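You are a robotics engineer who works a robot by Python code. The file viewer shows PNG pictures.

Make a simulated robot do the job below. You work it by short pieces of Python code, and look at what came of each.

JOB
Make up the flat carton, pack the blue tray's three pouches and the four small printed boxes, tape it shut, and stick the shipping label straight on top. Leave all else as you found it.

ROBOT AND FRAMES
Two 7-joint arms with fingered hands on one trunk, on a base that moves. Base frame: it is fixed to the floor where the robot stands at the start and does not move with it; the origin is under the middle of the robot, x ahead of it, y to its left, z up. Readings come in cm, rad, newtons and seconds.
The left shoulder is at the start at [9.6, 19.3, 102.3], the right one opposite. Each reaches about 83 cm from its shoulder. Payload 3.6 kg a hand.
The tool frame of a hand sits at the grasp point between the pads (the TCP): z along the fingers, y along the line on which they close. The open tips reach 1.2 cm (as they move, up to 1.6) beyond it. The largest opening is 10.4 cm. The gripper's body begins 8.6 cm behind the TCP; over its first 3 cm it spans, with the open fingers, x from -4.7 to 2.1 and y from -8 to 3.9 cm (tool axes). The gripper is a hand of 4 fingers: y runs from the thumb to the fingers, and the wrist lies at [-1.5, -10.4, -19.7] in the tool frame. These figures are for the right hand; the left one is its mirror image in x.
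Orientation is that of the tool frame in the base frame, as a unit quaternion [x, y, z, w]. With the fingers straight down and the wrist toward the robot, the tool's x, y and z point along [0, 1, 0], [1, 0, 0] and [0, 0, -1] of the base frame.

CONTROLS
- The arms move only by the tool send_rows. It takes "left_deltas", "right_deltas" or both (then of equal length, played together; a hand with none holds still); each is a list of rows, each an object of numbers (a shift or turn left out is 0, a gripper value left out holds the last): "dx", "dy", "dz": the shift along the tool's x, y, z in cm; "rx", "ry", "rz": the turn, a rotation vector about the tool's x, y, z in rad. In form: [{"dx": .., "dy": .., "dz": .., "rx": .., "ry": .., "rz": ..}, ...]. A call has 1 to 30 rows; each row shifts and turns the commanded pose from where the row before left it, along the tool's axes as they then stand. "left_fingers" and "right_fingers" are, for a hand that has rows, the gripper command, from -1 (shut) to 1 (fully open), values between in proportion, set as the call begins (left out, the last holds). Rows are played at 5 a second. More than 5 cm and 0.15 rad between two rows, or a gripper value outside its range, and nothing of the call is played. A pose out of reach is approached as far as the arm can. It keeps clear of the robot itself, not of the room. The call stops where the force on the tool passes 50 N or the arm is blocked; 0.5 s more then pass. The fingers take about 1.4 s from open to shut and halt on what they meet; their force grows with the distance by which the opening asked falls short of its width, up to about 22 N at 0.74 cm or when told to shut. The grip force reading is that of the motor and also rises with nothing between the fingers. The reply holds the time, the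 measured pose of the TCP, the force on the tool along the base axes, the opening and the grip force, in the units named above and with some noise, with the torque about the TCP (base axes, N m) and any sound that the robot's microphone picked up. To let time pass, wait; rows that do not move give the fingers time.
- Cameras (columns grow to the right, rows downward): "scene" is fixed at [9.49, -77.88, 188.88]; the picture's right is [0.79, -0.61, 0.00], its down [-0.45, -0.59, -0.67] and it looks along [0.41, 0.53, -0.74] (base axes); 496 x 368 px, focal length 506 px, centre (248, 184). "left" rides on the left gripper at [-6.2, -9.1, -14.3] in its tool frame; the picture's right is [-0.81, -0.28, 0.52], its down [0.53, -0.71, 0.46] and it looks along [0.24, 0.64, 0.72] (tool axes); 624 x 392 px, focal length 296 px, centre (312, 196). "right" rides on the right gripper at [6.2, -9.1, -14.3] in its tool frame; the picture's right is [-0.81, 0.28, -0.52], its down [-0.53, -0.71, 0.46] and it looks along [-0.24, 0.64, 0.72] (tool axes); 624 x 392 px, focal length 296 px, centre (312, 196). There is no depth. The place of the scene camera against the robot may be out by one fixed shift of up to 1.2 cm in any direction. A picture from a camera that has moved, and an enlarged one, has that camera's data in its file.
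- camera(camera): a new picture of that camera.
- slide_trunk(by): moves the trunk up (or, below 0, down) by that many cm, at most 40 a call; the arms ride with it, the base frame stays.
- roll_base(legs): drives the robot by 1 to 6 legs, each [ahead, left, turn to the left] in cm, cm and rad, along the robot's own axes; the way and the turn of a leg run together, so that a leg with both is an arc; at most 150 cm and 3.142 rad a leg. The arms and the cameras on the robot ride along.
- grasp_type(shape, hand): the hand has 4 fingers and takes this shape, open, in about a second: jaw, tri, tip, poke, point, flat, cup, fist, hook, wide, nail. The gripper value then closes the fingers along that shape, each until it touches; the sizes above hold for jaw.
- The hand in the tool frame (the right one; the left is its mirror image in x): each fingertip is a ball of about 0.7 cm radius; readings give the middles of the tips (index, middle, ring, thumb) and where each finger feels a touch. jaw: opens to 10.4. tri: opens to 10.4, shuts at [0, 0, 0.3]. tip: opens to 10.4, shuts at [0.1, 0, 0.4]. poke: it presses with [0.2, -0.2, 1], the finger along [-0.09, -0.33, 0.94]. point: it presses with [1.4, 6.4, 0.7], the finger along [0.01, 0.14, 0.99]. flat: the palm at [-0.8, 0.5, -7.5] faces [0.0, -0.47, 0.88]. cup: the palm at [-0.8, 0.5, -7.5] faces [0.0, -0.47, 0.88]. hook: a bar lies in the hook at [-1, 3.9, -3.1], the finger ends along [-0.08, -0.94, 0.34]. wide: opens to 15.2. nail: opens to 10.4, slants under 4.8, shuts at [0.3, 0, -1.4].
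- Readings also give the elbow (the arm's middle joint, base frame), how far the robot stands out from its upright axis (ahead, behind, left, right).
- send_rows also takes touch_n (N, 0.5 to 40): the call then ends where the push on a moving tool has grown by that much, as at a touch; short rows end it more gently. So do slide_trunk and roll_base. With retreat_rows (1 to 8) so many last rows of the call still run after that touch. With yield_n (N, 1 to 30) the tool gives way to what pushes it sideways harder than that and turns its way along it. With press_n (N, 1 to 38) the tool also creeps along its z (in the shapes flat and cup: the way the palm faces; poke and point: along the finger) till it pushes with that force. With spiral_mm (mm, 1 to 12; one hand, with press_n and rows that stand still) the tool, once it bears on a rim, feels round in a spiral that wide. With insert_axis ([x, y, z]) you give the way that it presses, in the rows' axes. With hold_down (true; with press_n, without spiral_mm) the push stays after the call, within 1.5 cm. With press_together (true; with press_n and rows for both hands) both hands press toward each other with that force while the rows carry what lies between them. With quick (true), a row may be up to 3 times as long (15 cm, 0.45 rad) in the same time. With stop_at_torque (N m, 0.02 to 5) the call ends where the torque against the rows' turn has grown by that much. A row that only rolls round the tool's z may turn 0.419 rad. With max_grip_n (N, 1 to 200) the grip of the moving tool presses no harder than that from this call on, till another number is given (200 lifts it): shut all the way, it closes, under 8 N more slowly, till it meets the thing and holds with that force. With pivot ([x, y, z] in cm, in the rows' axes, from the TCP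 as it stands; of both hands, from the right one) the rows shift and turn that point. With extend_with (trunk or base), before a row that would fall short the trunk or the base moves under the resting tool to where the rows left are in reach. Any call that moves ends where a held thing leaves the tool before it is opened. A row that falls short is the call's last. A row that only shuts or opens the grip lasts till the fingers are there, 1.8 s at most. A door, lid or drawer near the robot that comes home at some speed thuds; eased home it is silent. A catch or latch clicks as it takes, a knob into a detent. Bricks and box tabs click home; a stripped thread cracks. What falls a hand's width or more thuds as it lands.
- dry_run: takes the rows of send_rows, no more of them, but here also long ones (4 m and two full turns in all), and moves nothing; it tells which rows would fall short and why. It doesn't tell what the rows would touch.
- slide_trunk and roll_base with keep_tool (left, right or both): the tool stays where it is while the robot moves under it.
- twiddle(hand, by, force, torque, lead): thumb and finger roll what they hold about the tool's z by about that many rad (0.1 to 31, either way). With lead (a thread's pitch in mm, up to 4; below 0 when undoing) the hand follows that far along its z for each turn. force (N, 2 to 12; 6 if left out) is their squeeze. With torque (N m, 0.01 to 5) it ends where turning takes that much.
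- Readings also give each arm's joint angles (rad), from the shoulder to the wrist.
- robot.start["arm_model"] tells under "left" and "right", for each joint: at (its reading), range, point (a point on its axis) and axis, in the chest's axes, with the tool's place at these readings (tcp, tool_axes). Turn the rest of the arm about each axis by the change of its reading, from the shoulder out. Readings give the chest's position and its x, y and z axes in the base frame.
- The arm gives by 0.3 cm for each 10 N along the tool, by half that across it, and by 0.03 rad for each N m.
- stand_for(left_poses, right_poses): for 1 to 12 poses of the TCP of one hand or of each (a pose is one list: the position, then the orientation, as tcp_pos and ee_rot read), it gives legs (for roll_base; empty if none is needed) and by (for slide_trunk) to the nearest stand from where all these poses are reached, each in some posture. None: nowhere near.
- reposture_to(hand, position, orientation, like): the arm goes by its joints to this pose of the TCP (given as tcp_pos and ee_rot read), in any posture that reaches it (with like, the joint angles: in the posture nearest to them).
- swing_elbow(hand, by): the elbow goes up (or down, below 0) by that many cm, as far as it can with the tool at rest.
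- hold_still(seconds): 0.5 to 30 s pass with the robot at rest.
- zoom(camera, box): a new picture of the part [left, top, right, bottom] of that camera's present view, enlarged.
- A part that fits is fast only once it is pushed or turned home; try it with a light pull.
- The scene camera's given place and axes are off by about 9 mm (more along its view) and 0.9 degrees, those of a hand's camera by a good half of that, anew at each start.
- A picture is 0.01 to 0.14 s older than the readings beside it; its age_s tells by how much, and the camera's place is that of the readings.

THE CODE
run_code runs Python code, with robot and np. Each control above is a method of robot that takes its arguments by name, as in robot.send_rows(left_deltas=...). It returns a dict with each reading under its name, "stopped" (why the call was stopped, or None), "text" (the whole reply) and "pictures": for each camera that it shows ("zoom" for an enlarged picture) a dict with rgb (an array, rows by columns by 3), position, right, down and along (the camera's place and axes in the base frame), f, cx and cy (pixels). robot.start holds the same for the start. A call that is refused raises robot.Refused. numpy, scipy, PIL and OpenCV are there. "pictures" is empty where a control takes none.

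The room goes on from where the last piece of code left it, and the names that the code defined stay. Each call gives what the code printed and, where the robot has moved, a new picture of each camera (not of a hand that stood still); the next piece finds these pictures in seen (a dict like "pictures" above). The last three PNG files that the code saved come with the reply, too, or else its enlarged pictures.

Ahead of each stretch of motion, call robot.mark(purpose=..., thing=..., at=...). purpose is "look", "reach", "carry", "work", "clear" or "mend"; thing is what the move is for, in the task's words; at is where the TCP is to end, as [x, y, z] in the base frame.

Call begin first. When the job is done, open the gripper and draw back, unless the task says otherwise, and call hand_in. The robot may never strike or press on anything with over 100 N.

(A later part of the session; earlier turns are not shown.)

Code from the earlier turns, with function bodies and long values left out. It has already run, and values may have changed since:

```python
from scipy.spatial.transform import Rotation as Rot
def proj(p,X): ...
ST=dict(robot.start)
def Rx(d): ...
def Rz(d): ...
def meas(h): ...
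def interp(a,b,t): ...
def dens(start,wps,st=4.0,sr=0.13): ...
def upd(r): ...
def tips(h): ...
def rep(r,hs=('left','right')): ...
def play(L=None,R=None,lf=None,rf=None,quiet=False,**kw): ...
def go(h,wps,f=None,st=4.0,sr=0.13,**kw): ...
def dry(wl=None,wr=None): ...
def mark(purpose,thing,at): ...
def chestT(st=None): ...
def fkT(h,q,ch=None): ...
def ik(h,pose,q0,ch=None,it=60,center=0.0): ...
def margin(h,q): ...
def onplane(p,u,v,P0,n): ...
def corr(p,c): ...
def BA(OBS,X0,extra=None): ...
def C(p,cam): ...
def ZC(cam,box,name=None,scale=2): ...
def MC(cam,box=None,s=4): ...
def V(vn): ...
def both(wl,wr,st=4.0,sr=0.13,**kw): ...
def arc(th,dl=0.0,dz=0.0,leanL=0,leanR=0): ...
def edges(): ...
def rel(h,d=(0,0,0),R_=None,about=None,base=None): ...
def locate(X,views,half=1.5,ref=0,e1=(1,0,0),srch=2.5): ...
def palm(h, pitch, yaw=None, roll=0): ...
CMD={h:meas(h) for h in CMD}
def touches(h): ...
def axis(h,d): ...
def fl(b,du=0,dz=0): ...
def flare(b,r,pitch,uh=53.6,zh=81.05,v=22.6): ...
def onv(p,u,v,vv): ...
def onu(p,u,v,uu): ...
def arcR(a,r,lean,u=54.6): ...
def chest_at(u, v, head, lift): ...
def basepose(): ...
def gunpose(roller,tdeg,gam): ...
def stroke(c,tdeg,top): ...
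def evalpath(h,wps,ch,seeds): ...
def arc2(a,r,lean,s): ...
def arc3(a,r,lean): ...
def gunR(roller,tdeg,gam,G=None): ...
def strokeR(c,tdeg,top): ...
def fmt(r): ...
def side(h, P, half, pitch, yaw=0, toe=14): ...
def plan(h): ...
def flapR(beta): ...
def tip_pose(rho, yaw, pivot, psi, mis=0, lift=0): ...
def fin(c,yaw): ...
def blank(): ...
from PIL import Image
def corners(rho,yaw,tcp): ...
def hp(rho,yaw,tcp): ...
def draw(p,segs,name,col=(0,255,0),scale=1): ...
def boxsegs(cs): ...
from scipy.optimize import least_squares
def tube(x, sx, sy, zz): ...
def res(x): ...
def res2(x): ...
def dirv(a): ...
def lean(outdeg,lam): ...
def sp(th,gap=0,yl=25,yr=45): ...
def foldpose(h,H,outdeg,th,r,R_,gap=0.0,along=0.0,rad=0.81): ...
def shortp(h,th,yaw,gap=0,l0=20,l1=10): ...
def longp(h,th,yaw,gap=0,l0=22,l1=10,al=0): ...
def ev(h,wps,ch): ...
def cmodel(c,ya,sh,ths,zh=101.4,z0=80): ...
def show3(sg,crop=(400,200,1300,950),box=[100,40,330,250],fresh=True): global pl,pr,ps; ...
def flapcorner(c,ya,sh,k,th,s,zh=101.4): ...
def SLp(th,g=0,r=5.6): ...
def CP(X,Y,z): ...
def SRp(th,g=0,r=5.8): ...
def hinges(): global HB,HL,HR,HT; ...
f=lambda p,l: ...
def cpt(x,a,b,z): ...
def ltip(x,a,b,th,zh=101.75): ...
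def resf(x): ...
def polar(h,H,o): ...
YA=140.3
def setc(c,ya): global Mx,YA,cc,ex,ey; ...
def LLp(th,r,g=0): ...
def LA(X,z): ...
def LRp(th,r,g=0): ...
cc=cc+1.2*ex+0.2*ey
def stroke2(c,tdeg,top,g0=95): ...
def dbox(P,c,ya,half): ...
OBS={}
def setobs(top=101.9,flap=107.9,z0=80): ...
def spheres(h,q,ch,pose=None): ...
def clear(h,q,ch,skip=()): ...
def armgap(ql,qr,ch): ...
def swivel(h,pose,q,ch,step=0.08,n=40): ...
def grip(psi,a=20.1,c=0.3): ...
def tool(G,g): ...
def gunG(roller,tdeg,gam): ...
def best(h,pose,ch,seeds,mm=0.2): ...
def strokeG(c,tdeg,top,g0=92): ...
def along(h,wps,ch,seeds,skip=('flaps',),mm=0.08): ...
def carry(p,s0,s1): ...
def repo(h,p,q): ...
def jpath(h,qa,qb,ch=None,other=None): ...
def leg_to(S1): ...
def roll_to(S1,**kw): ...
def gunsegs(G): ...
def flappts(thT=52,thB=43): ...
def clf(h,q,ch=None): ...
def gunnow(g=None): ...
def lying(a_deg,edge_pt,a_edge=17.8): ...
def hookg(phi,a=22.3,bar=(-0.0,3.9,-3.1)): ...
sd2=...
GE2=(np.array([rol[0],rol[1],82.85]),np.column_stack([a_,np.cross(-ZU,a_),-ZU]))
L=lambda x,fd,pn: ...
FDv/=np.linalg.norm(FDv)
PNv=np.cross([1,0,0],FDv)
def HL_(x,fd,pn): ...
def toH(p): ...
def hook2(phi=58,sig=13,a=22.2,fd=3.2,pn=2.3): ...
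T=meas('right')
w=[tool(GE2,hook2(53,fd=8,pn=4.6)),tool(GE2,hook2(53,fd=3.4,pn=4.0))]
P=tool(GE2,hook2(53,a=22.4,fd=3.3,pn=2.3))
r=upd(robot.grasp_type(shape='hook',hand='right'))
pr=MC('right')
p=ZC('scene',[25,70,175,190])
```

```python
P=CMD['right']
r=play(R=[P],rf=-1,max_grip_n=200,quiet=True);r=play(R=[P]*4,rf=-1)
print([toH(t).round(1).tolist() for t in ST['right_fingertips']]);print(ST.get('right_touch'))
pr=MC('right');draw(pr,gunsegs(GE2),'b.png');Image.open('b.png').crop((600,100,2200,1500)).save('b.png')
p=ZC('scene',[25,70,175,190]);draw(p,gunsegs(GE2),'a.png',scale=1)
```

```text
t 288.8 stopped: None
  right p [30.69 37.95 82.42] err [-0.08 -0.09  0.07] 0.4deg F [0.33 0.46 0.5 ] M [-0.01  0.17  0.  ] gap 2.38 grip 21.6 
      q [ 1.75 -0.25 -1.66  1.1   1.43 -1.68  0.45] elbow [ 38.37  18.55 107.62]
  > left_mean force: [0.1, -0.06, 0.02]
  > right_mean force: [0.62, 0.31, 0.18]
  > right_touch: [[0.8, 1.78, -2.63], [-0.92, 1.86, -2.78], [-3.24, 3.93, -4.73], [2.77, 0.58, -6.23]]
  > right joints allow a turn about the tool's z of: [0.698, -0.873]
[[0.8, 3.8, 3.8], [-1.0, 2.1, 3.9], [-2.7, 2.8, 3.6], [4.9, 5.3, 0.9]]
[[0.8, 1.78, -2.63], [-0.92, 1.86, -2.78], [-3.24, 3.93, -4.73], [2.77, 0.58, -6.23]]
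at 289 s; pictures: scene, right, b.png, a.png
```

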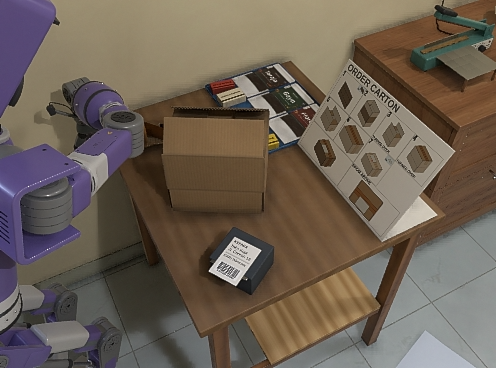

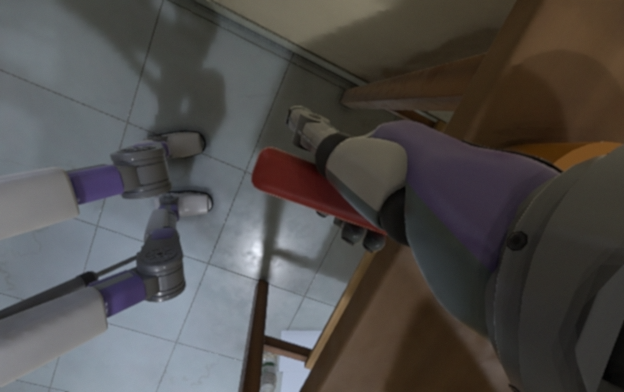

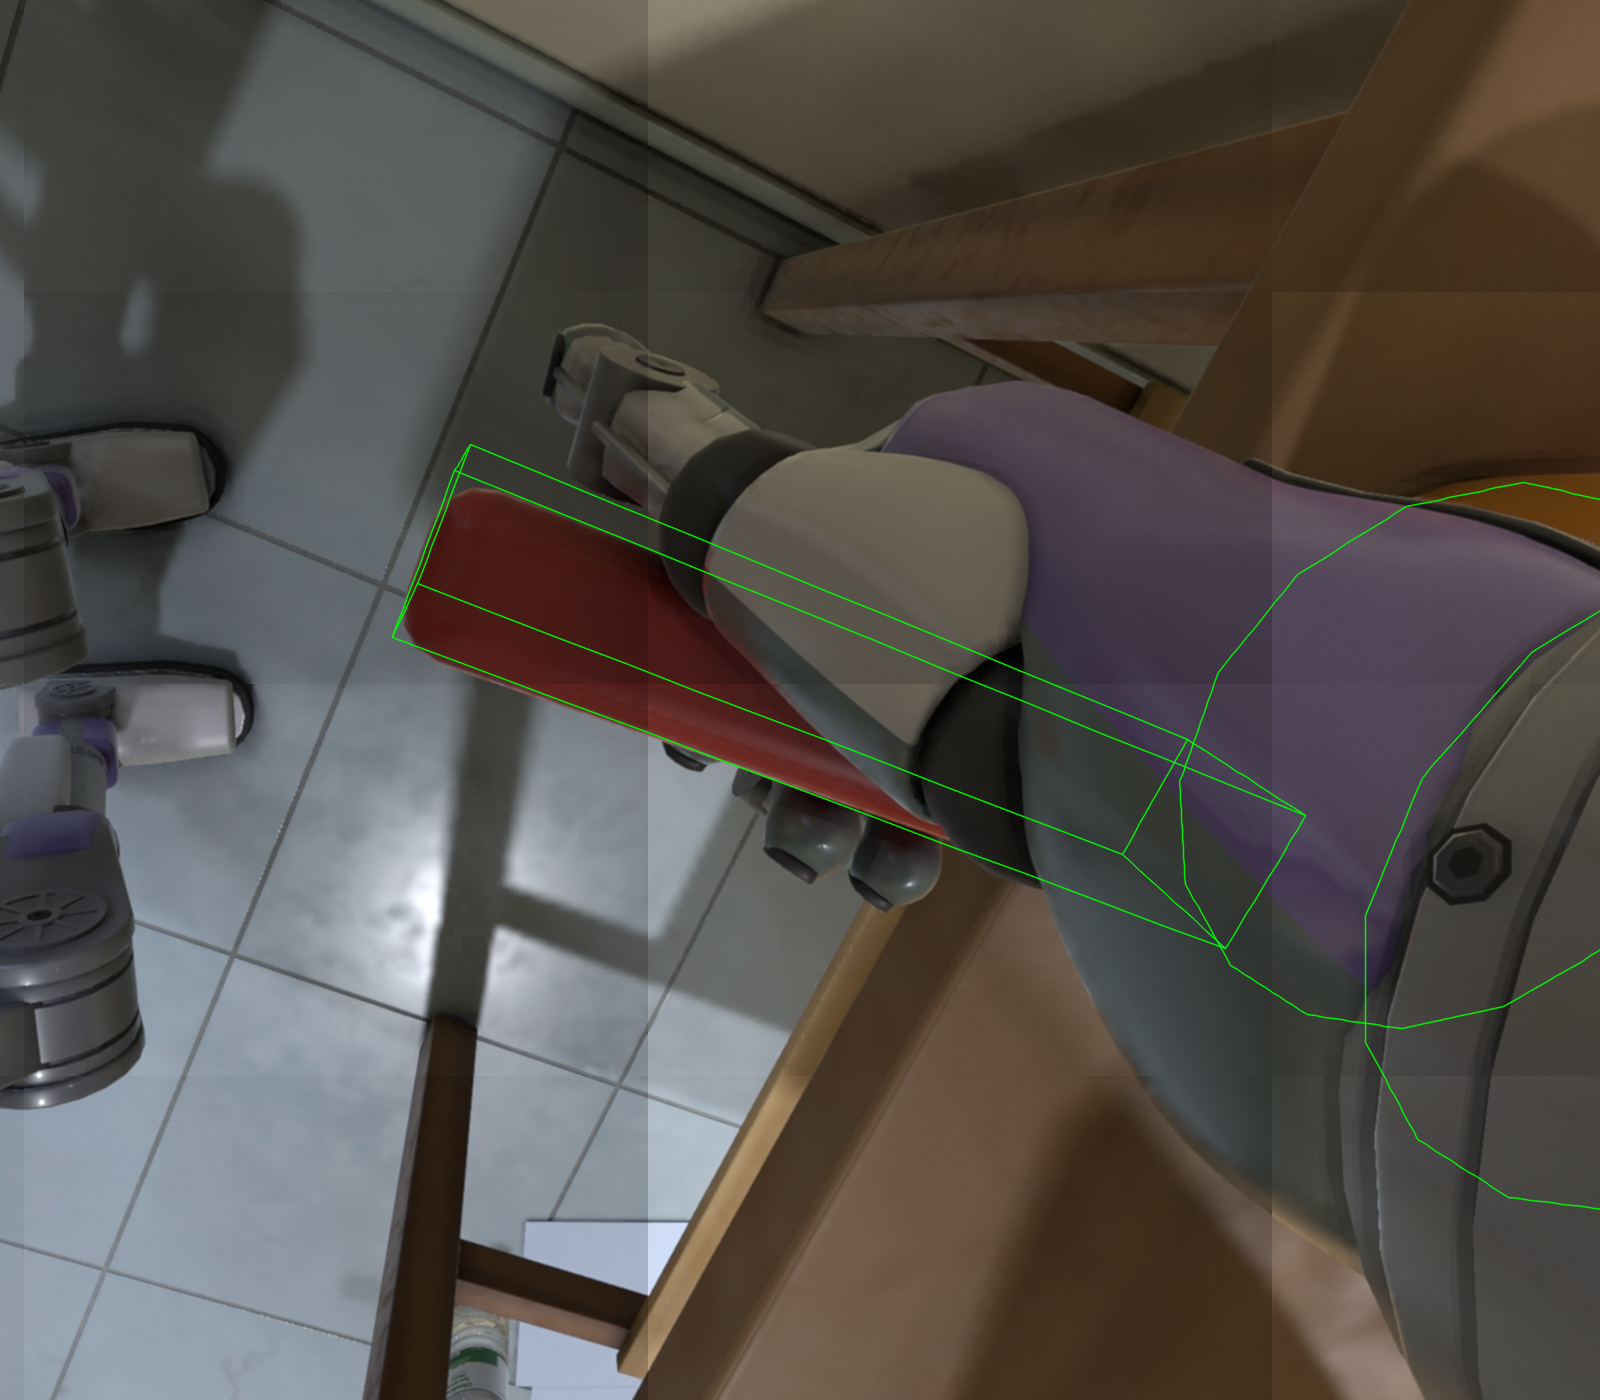

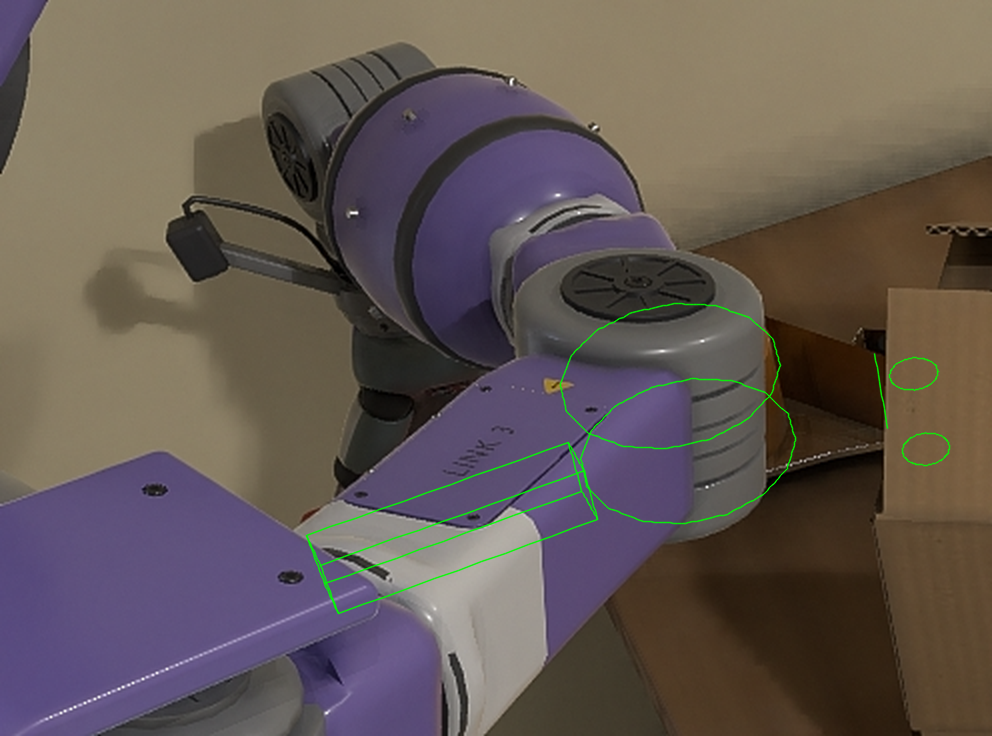

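```python
g_act=(GE2[1].T@(meas('right')[0]-GE2[0]),GE2[1].T@meas('right')[1])
P=CMD['right'];w=[(P[0]+[0.5,-0.7,6],P[1])];r=dry(None,w)
mark('carry','tape gun',P[0]+[15,0,35])
r=go('right',w,st=1.5)
r=play(R=[CMD['right']]*4);print(clf('right',ST['right_joint angles']))
pr=MC('right');draw(pr,gunsegs(gunnow()),'b.png');Image.open('b.png').crop((600,100,2200,1500)).save('b.png')
p=ZC('scene',[25,50,195,190]);draw(p,gunsegs(gunnow()),'a.png',scale=1)
```

```text
every row is in reach
right fingertips at the last pose, as now bent (base frame): [[37.4, 34.7, 88.1], [39.0, 33.9, 89.7], [40.7, 33.4, 89.1], [34.7, 39.2, 87.0]]
t 290.4 stopped: None
  right p [31.21 37.33 88.3 ] err [-0.06 -0.01 -0.05] 1.2deg F [-0.95  0.24 -4.2 ] M [-0.33  0.5   0.  ] gap 2.11 grip 21.8 
      q [ 1.83 -0.2  -1.57  1.21  1.5  -1.78  0.49] elbow [ 40.31  18.11 110.18]
  > right_touch: [[0.88, 1.34, -2.93], [-0.91, 1.22, -2.98], [-3.34, 3.72, -4.63], [2.86, 0.5, -6.29]]
  > right joints allow a turn about the tool's z of: [0.873, -1.047]
t 291.7 stopped: None
  right p [31.38 37.24 88.34] err [ 0.11 -0.1  -0.01] 0.3deg F [ 0.44  0.38 -4.1 ] M [-0.35  0.5   0.01] gap 1.83 grip 22.2 
      q [ 1.84 -0.2  -1.57  1.22  1.49 -1.78  0.5 ] elbow [ 40.53  17.83 110.16]
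  > left_mean force: [0.04, -0.04, -0.12]
  > right_mean force: [-0.04, -0.24, -4.04]
  > right_touch: [[0.66, 1.09, -2.99], [-0.94, 0.85, -2.98], [-2.54, 1.18, -3.39], [2.84, 0.53, -6.29]]
  > right joints allow a turn about the tool's z of: [0.873, -1.047]
(3.8, 4, (5.1, 'carton', 4))
at 292 s; pictures: scene, right, b.png, a.png
```

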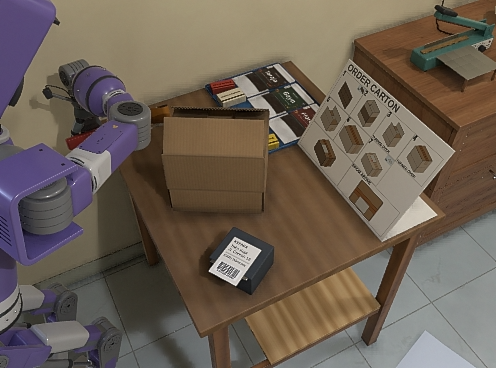

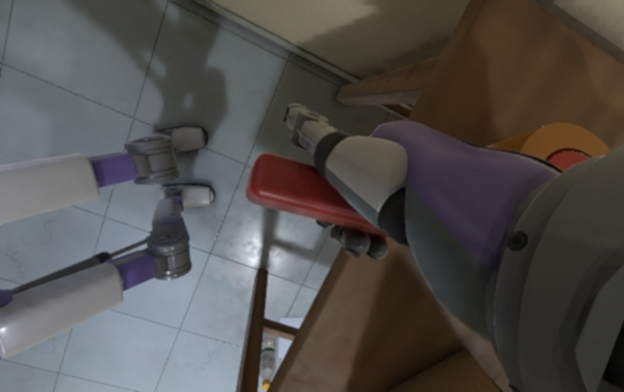

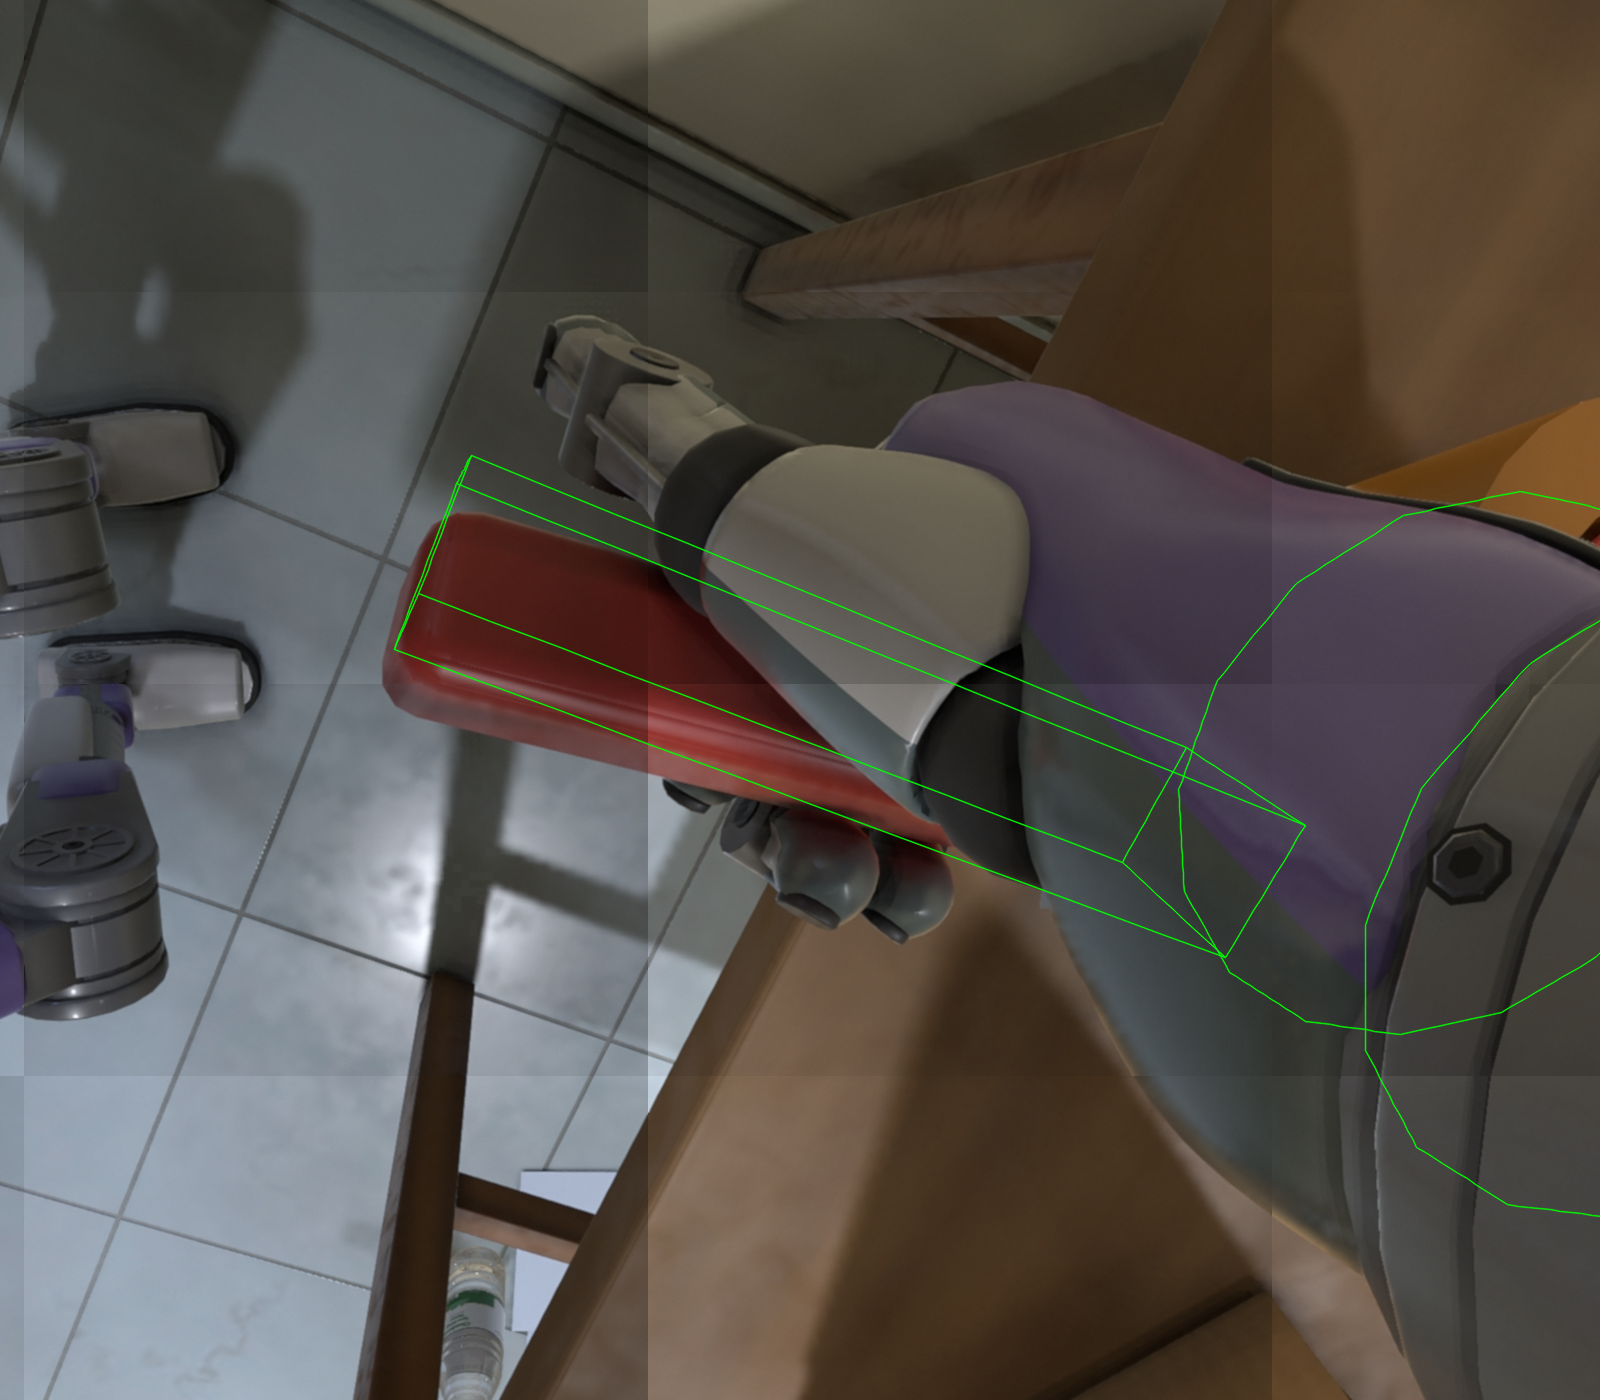

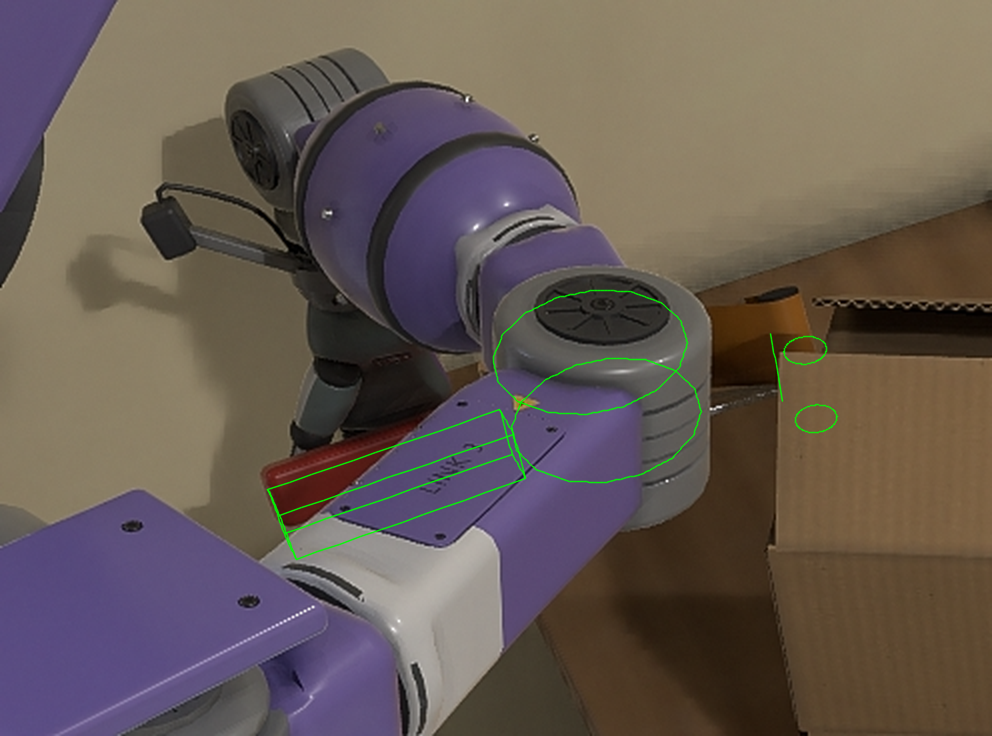

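```python
r=upd(robot.hold_still(seconds=1.0));print(r['right_finger_gap'],[toH(t).round(1).tolist() for t in ST['right_fingertips']],r['right_force'],r['right_moment'])
pr=MC('right');p=ZC('scene',[25,50,195,190])
Image.fromarray(pr['rgb']).crop((900,300,2496,1200)).save('b.png');Image.fromarray(p['rgb']).resize((1984,1472),Image.LANCZOS).crop((400,400,1800,1200)).save('a.png')
```

```text
1.75 [[0.6, 2.7, 4.1], [-1.0, 0.9, 3.8], [-2.6, 1.7, 3.6], [5.1, 5.2, 0.7]] [-0.4, 0.2, -3.9] [-0.23, 0.54, 0.0]
at 293 s; pictures: scene, b.png, a.png
```

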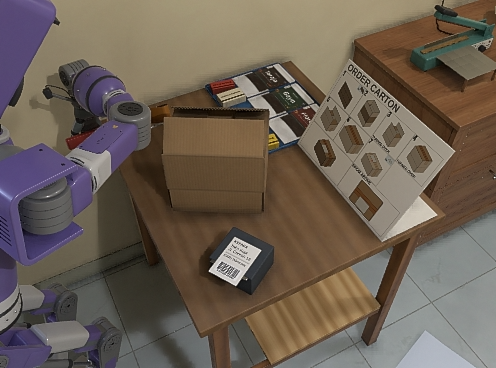

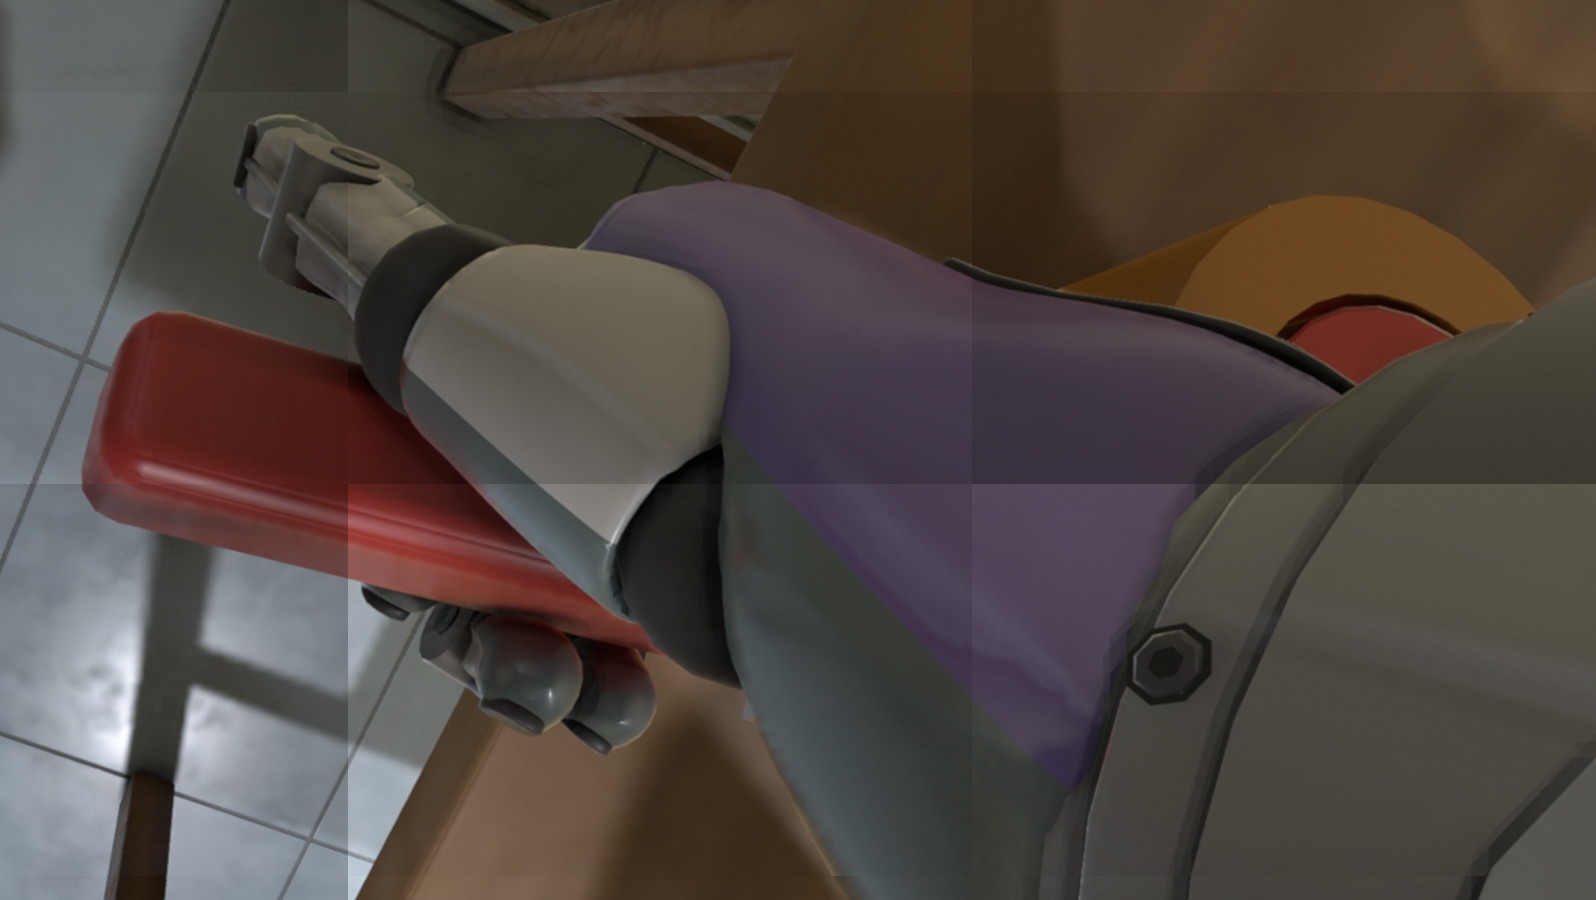

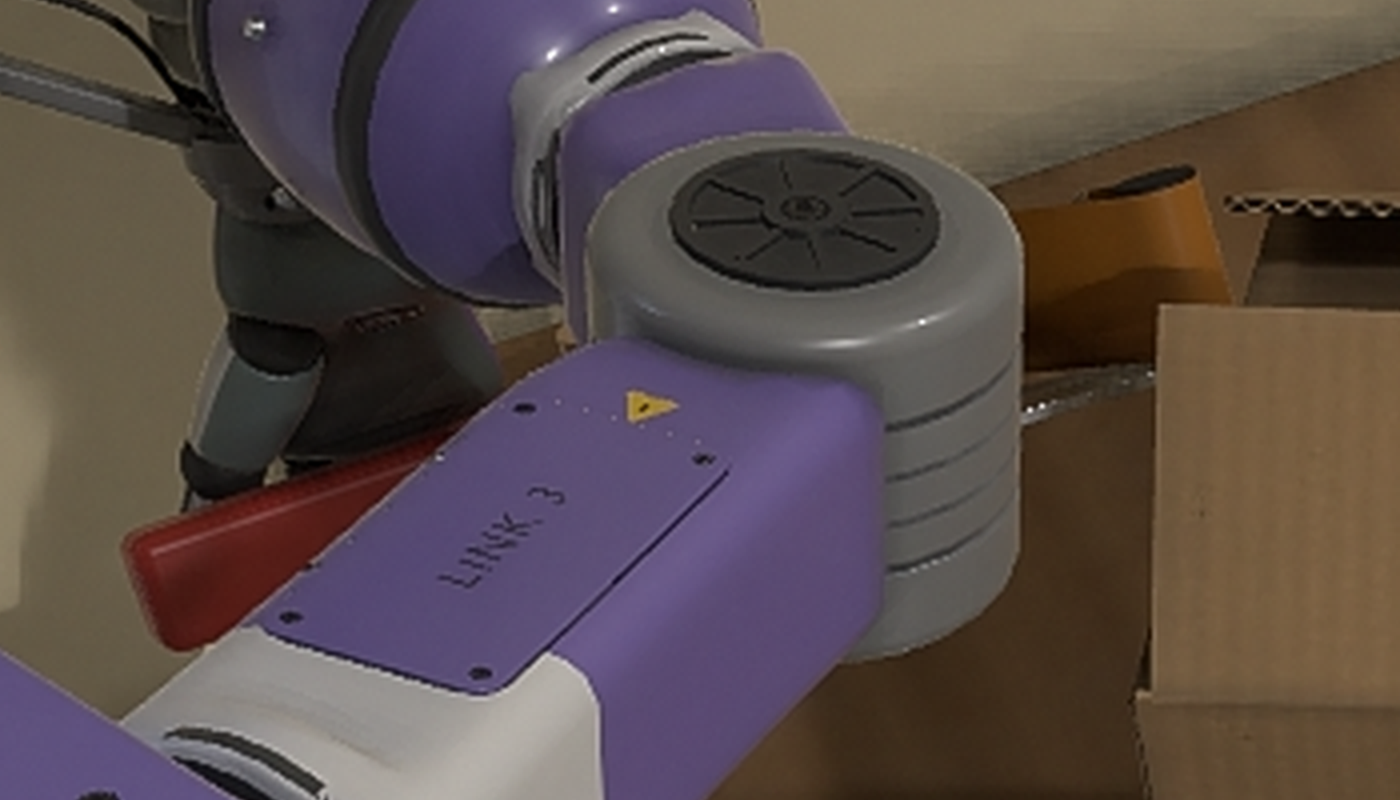

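```python
def fitgun(pts,circ=(),lines=(),g0=None,prior=0.0):
    G0=gunnow(g0);piv=np.array([22,3.6,0])
    def Gx(x):
        R_=G0[1]@Rot.from_rotvec(x[3:]).as_matrix();return (G0[0]+G0[1]@(piv+x[:3])-R_@piv,R_)
    def rs_(x):
        G=Gx(x);T=lambda l:G[0]+G[1]@np.array(l,float);o=[]
        sc=lambda p,l:((T(l)-p['position'])@p['along'])/p['f']
        for p,uv,l in pts:o+=list((np.array(proj(p,T(l))[:2])-uv)*sc(p,l))
        for p,uvs,(a0,b0,c0,r_) in circ:
            K=np.array([proj(p,T((a0+r_*np.cos(t),b0+r_*np.sin(t),c0)))[:2] for t in np.linspace(0,2*np.pi,361)])
            for uv in uvs:o.append(np.linalg.norm(K-uv,axis=1).min()*sc(p,(a0,b0,c0)))
        for p,uvs,(l0,l1) in lines:
            A,B_=np.array(proj(p,T(l0))[:2]),np.array(proj(p,T(l1))[:2]);n=np.array([B_[1]-A[1],A[0]-B_[0]]);n/=np.linalg.norm(n)
            for uv in uvs:o.append((np.array(uv)-A)@n*sc(p,l0))
        return np.r_[o,prior*x[:3]]
    s=least_squares(rs_,np.zeros(6),diff_step=None,x_scale=[1,1,1,.1,.1,.1],jac='3-point');G=Gx(s.x)
    print('shift',s.x[:3].round(2),'rot',np.degrees(s.x[3:]).round(1),'res',rs_(s.x).round(2))
    T=meas('right');return (G[1].T@(T[0]-G[0]),G[1].T@T[1])
o_=np.array([900,300])
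g1=fitgun([(p,(775,291.5),(0,0,-2.55)),(p,(274,495),(29.4,3.6,0)),(pr,o_+(135,390),(29.1,3.6,-1.65))],
 [(pr,[o_+x for x in[(1180,300),(1270,207),(1330,195),(1450,235),(1530,315)]],(10.5,5.95,-2.55,5.4)),(pr,[o_+x for x in[(1285,335),(1350,295),(1455,335)]],(10.5,5.95,-2.55,3.7))],g0=hook2(35),prior=0.1)
g_act=g1;print(g_act[0],Rot.from_matrix(g_act[1]).as_euler('xyz',degrees=True))
draw(pr,gunsegs(gunnow()),'b.png');Image.open('b.png').crop((900,300,2496,1200)).save('b.png');draw(p,gunsegs(gunnow()),'a.png')
for stand in[(-2,6,10),(0,6,10),(-4,6,10),(-2,3,10),(0,4,5)]:
    r_=along('right',[tool(G_,g_act) for G_ in strokeG(cc,YA,101.9)],chest_at(*stand,15),sd2)
    print(stand,None if r_ is None else (r_[0],r_[1],r_[2][0].round(2).tolist(),r_[2][-2].round(2).tolist()))
```

```text
shift [-0.07 -0.23 -1.71] rot [13.8 -1.2 -6.4] res [ 0.09 -0.03 -0.14  0.05  0.1   0.05  0.06  0.04  0.02  0.02  0.06  0.04  0.06  0.03 -0.01 -0.02 -0.17]
[24.59  1.29  4.33] [22.02  4.94 18.91]
(-2, 6, 10) (0.36, (10.5, 'table', 4), [1.78, 0.48, -0.86, 1.07, 1.46, -0.4, 1.56], [1.12, 0.0, -1.12, 2.12, -0.55, -0.95, 1.95])
(0, 6, 10) (0.32, (9.4, 'table', 4), [1.73, 0.53, -0.83, 1.21, 1.28, -0.42, 1.75], [1.11, -0.01, -1.17, 2.15, -0.59, -1.01, 1.96])
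(-4, 6, 10) (0.38, (11.8, 'table', 4), [1.82, 0.41, -0.83, 0.9, 1.64, -0.42, 1.32], [1.12, 0.01, -1.08, 2.08, -0.51, -0.9, 1.94])
(-2, 3, 10) (0.3, (11.0, 'table', 4), [1.89, 0.47, -1.1, 1.04, 1.5, -0.27, 1.68], [1.17, -0.07, -1.16, 2.01, -0.59, -0.96, 2.02])
(0, 4, 5) (0.24, (10.8, 'table', 4), [1.79, 0.34, -0.88, 1.07, 1.31, -0.39, 1.68], [1.17, -0.11, -1.25, 2.02, -0.59, -0.98, 2.03])
at 293 s; pictures: b.png, a.png
```

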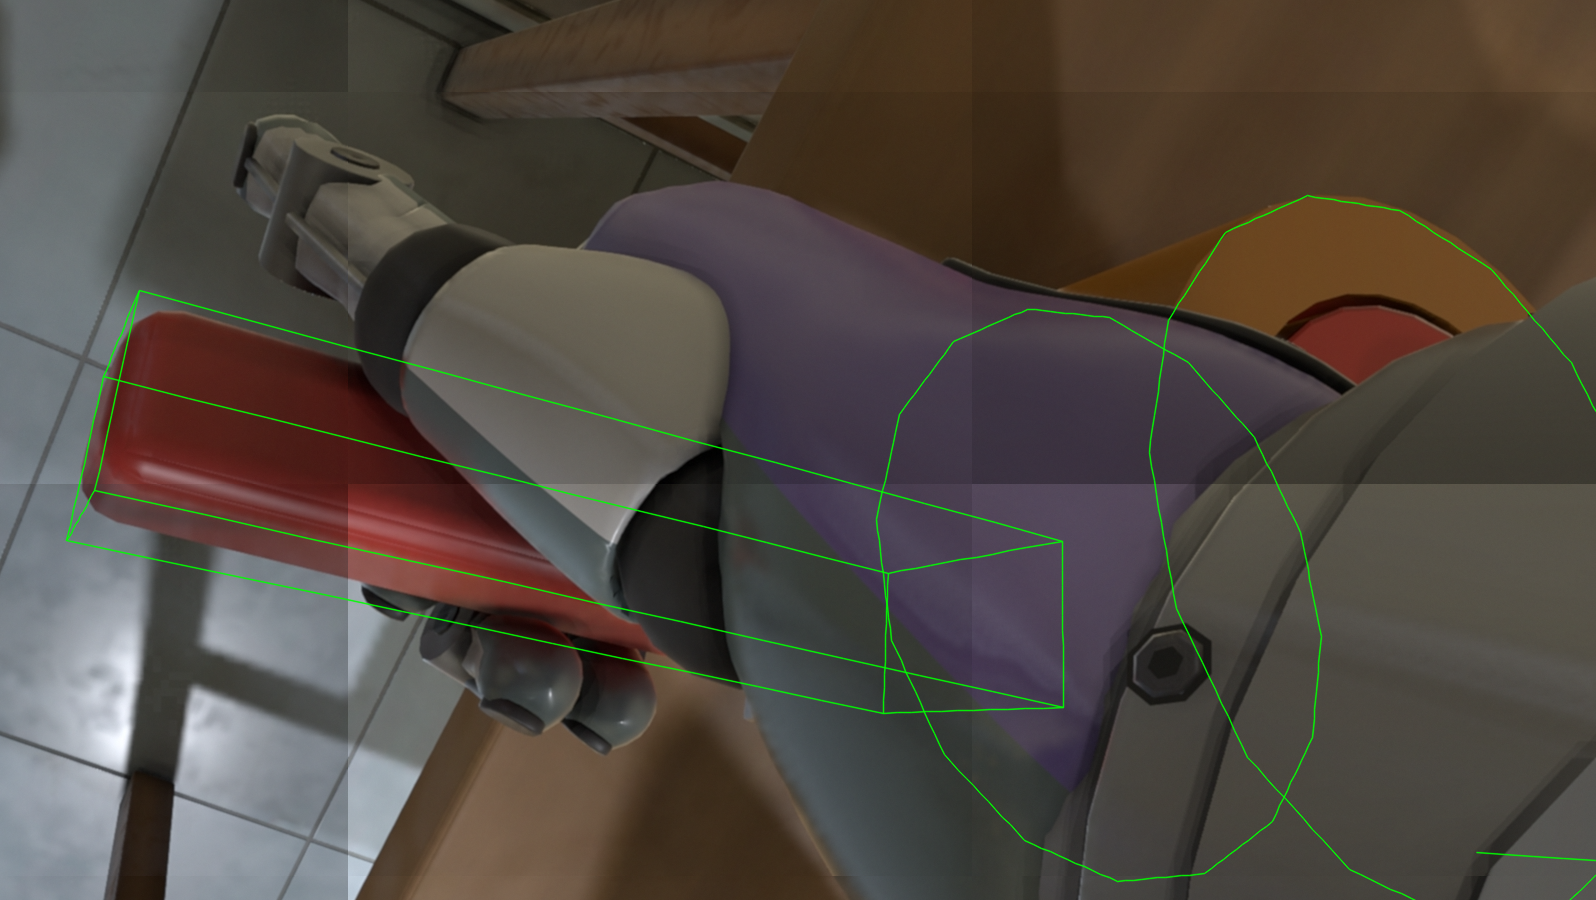

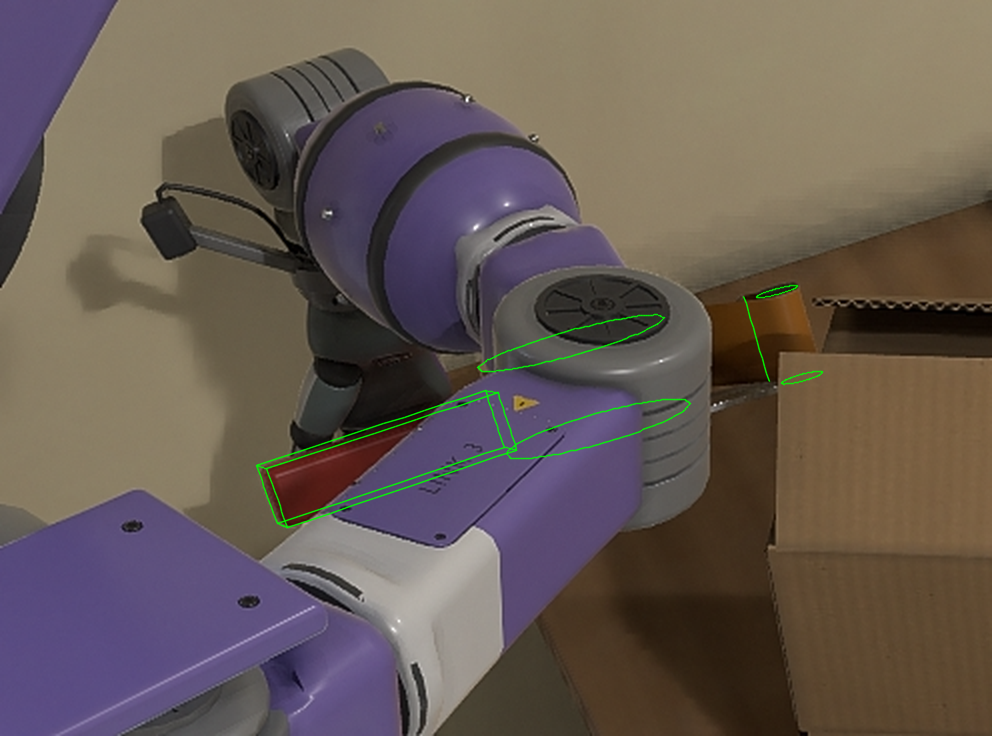

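```python
GS=np.array([(0,0,-1.4,1.4),(0,0,1.4,1.4),(4,2.5,0,2.9)]+[(10.5+2.6*np.cos(t),5.95+2.6*np.sin(t),0,3.3) for t in np.linspace(0,2*np.pi,7)[:-1]]+[(a,3.6,0,2.0) for a in(18,22,25,28)])
def gsph(G): return np.c_[GS[:,:3]@G[1].T+G[0],GS[:,3]]
def gclear(G,skip=()):
    S=gsph(G);return min((round(float((dbox(S[:,:3],*o)-S[:,3]).min()),1),k) for k,o in OBS.items() if k not in skip)
def sgap(A,B_): return round(float((np.linalg.norm(A[:,None,:3]-B_[None,:,:3],axis=-1)-A[:,None,3]-B_[None,:,3]).min()),1)
def gof(T,g=None): g=g or g_act;Rg=T[1]@g[1].T;return (T[0]-Rg@g[0],Rg)
S_t=(0,6,10);S_now=basepose()
Gt=gunG(CP(0,-17,112),YA,88);Gn=carry(Gt,S_t,S_now);G0=gunnow();hp_=np.array([22,3.6,0])
print(Gn[0],G0[0]+G0[1]@hp_,Gn[0]+Gn[1]@hp_)
def gp(hpos,t): R_=interp(G0,Gn,t)[1];return tool((np.array(hpos,float)-R_@hp_,R_),g_act)
w=[gp((40,43,101),0.15),gp((50,42,114),0.42),gp((63,38,127),0.75),tool(Gn,g_act)]
q=np.array(ST['right_joint angles']);a=CMD['right'];SLs=spheres('left',ST['left_joint angles'],chestT())
for P in dens(a,w,7,0.25):
    q,e,pts=ik('right',P,q,center=0.3);print(q.round(2),'%.3f'%e,'el',pts[3].round(0),clf('right',q)[0],clf('right',q)[2],gof(P)[0].round(0),gclear(gof(P)),sgap(np.r_[spheres('right',q,chestT()),gsph(gof(P))],SLs))
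r=dry(None,w)
```

```text
[ 76.    32.29 112.  ] [33.67 41.76 90.59] [ 78.71  31.46 134.11]
[ 2.01 -0.09 -1.59  1.25  1.69 -1.63  0.56] 0.000 el [ 43.  16. 115.] 5.1 (8.4, 'carton', 4) [59. 39. 94.] (7.4, 'carton') 13.8
[ 2.08  0.   -1.53  1.26  1.78 -1.57  0.6 ] 0.000 el [ 45.  13. 118.] 6.1 (10.7, 'carton', 4) [61. 37. 97.] (6.7, 'carton') 12.3
[ 2.09  0.12 -1.42  1.29  1.81 -1.51  0.68] 0.000 el [ 46.  10. 118.] 6.7 (11.8, 'carton', 4) [63. 34. 99.] (5.3, 'carton') 10.9
[ 2.09  0.21 -1.3   1.3   1.8  -1.44  0.76] 0.000 el [ 47.   7. 119.] 7.8 (12.3, 'carton', 4) [ 64.  31. 101.] (4.1, 'carton') 11.0
[ 2.06  0.28 -1.18  1.32  1.78 -1.36  0.87] 0.000 el [ 48.   5. 118.] 8.8 (12.5, 'carton', 4) [ 65.  30. 102.] (3.2, 'carton') 12.1
[ 2.03  0.35 -1.07  1.32  1.75 -1.29  0.96] 0.000 el [ 48.   3. 118.] 9.4 (12.6, 'carton', 4) [ 65.  28. 103.] (2.7, 'carton') 15.3
[ 2.    0.39 -0.97  1.33  1.7  -1.21  1.06] 0.000 el [ 49.   1. 117.] 9.9 (12.7, 'carton', 4) [ 66.  28. 104.] (2.8, 'carton') 16.8
[ 1.98  0.42 -0.89  1.32  1.63 -1.11  1.18] 0.000 el [ 49.   0. 116.] 10.3 (12.7, 'carton', 4) [ 66.  28. 105.] (3.7, 'carton') 18.7
[ 1.97  0.43 -0.82  1.32  1.53 -1.01  1.33] 0.000 el [ 49.  -0. 116.] 10.8 (12.6, 'carton', 4) [ 66.  30. 107.] (5.4, 'carton') 21.4
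[ 1.95  0.43 -0.76  1.25  1.47 -0.94  1.37] 0.000 el [ 49.  -0. 116.] 10.8 (12.5, 'carton', 4) [ 68.  30. 107.] (6.6, 'carton') 26.1
[ 1.95  0.42 -0.7   1.16  1.41 -0.87  1.42] 0.000 el [ 49.  -0. 116.] 10.9 (12.5, 'carton', 4) [ 71.  30. 109.] (8.4, 'carton') 30.9
[ 1.97  0.38 -0.64  1.05  1.34 -0.79  1.48] 0.000 el [ 49.   1. 117.] 11.2 (12.6, 'carton', 4) [ 73.  31. 110.] (10.8, 'carton') 34.0
[ 2.02  0.33 -0.59  0.89  1.27 -0.71  1.51] 0.000 el [ 48.   2. 118.] 11.8 (13.2, 'carton', 4) [ 76.  32. 112.] (13.8, 'carton') 34.2
every row is in reach
right fingertips at the last pose, as now bent (base frame): [[83.5, 20.1, 136.4], [81.6, 19.4, 135.0], [81.9, 20.1, 133.3], [88.0, 17.3, 139.6]]
at 293 s; pictures: scene
```

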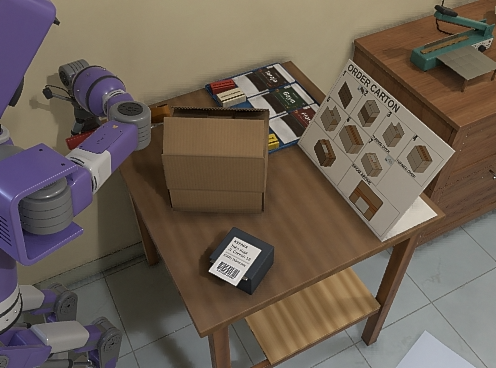

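```python
w=[gp((40,43,103),0.15),gp((51,42.5,118),0.42),gp((64,38.5,130),0.75),tool(Gn,g_act)]
r=dry(None,w)
if 'fall short' not in r['text']:
    mark('carry','tape gun',tool(Gt,g_act)[0])
    r=go('right',w,st=3.5,sr=0.11)
    if not r['stopped']:
        r=roll_to(S_t)
ps=MC('scene');draw(ps,gunsegs(gunnow())+cmodel(cc,YA,-1,[None,None,52,43]),'a.png')
```

```text
every row is in reach
right fingertips at the last pose, as now bent (base frame): [[83.5, 20.1, 136.4], [81.5, 19.4, 135.0], [81.9, 20.1, 133.3], [88.0, 17.3, 139.6]]
t 299.0 stopped: None
  right p [ 77.72  36.53 136.51] err [ 0.03  0.23 -0.11] 0.4deg F [-0.42 -1.09 -4.1 ] M [ 0.22  0.08 -0.01] gap 1.59 grip 22.1 
      q [ 2.08  0.41 -0.87  0.89  1.49 -0.58  1.55] elbow [ 48.56   0.14 120.03]
  > right_touch: [[0.81, 0.62, -3.06], [-0.87, 0.35, -3.29], [-2.61, 0.59, -3.52], [2.95, 0.55, -6.33]]
  > right joints allow a turn about the tool's z of: [0.524, -0.349]
t 300.7 stopped: None
  left p [ 51.51  31.31 132.96] err [  5.71 -18.59  -0.05] 15.2deg F [0.26 0.25 0.1 ] M [ 0.01 -0.01 -0.01] gap 0.01 grip 15.0 
      q [ 0.46  2.44  0.32  2.2   0.08 -0.56  2.39] elbow [  3.4   45.84 141.43]
  right p [ 78.52  10.01 136.51] err [  0.83 -26.29  -0.11] 15.3deg F [ 0.74 -1.4  -4.1 ] M [ 0.24  0.04 -0.01] gap 1.58 grip 22.3 
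      q [ 2.09  0.42 -0.88  0.9   1.48 -0.58  1.56] elbow [ 40.93 -17.12 119.76]
  > right_touch: [[0.78, 0.57, -3.11], [-0.9, 0.14, -3.23], [-2.62, 0.58, -3.48], [2.85, 0.56, -6.42]]
base [ 0.3  5.9 10. ]
at 301 s; pictures: scene, right, left, a.png
```

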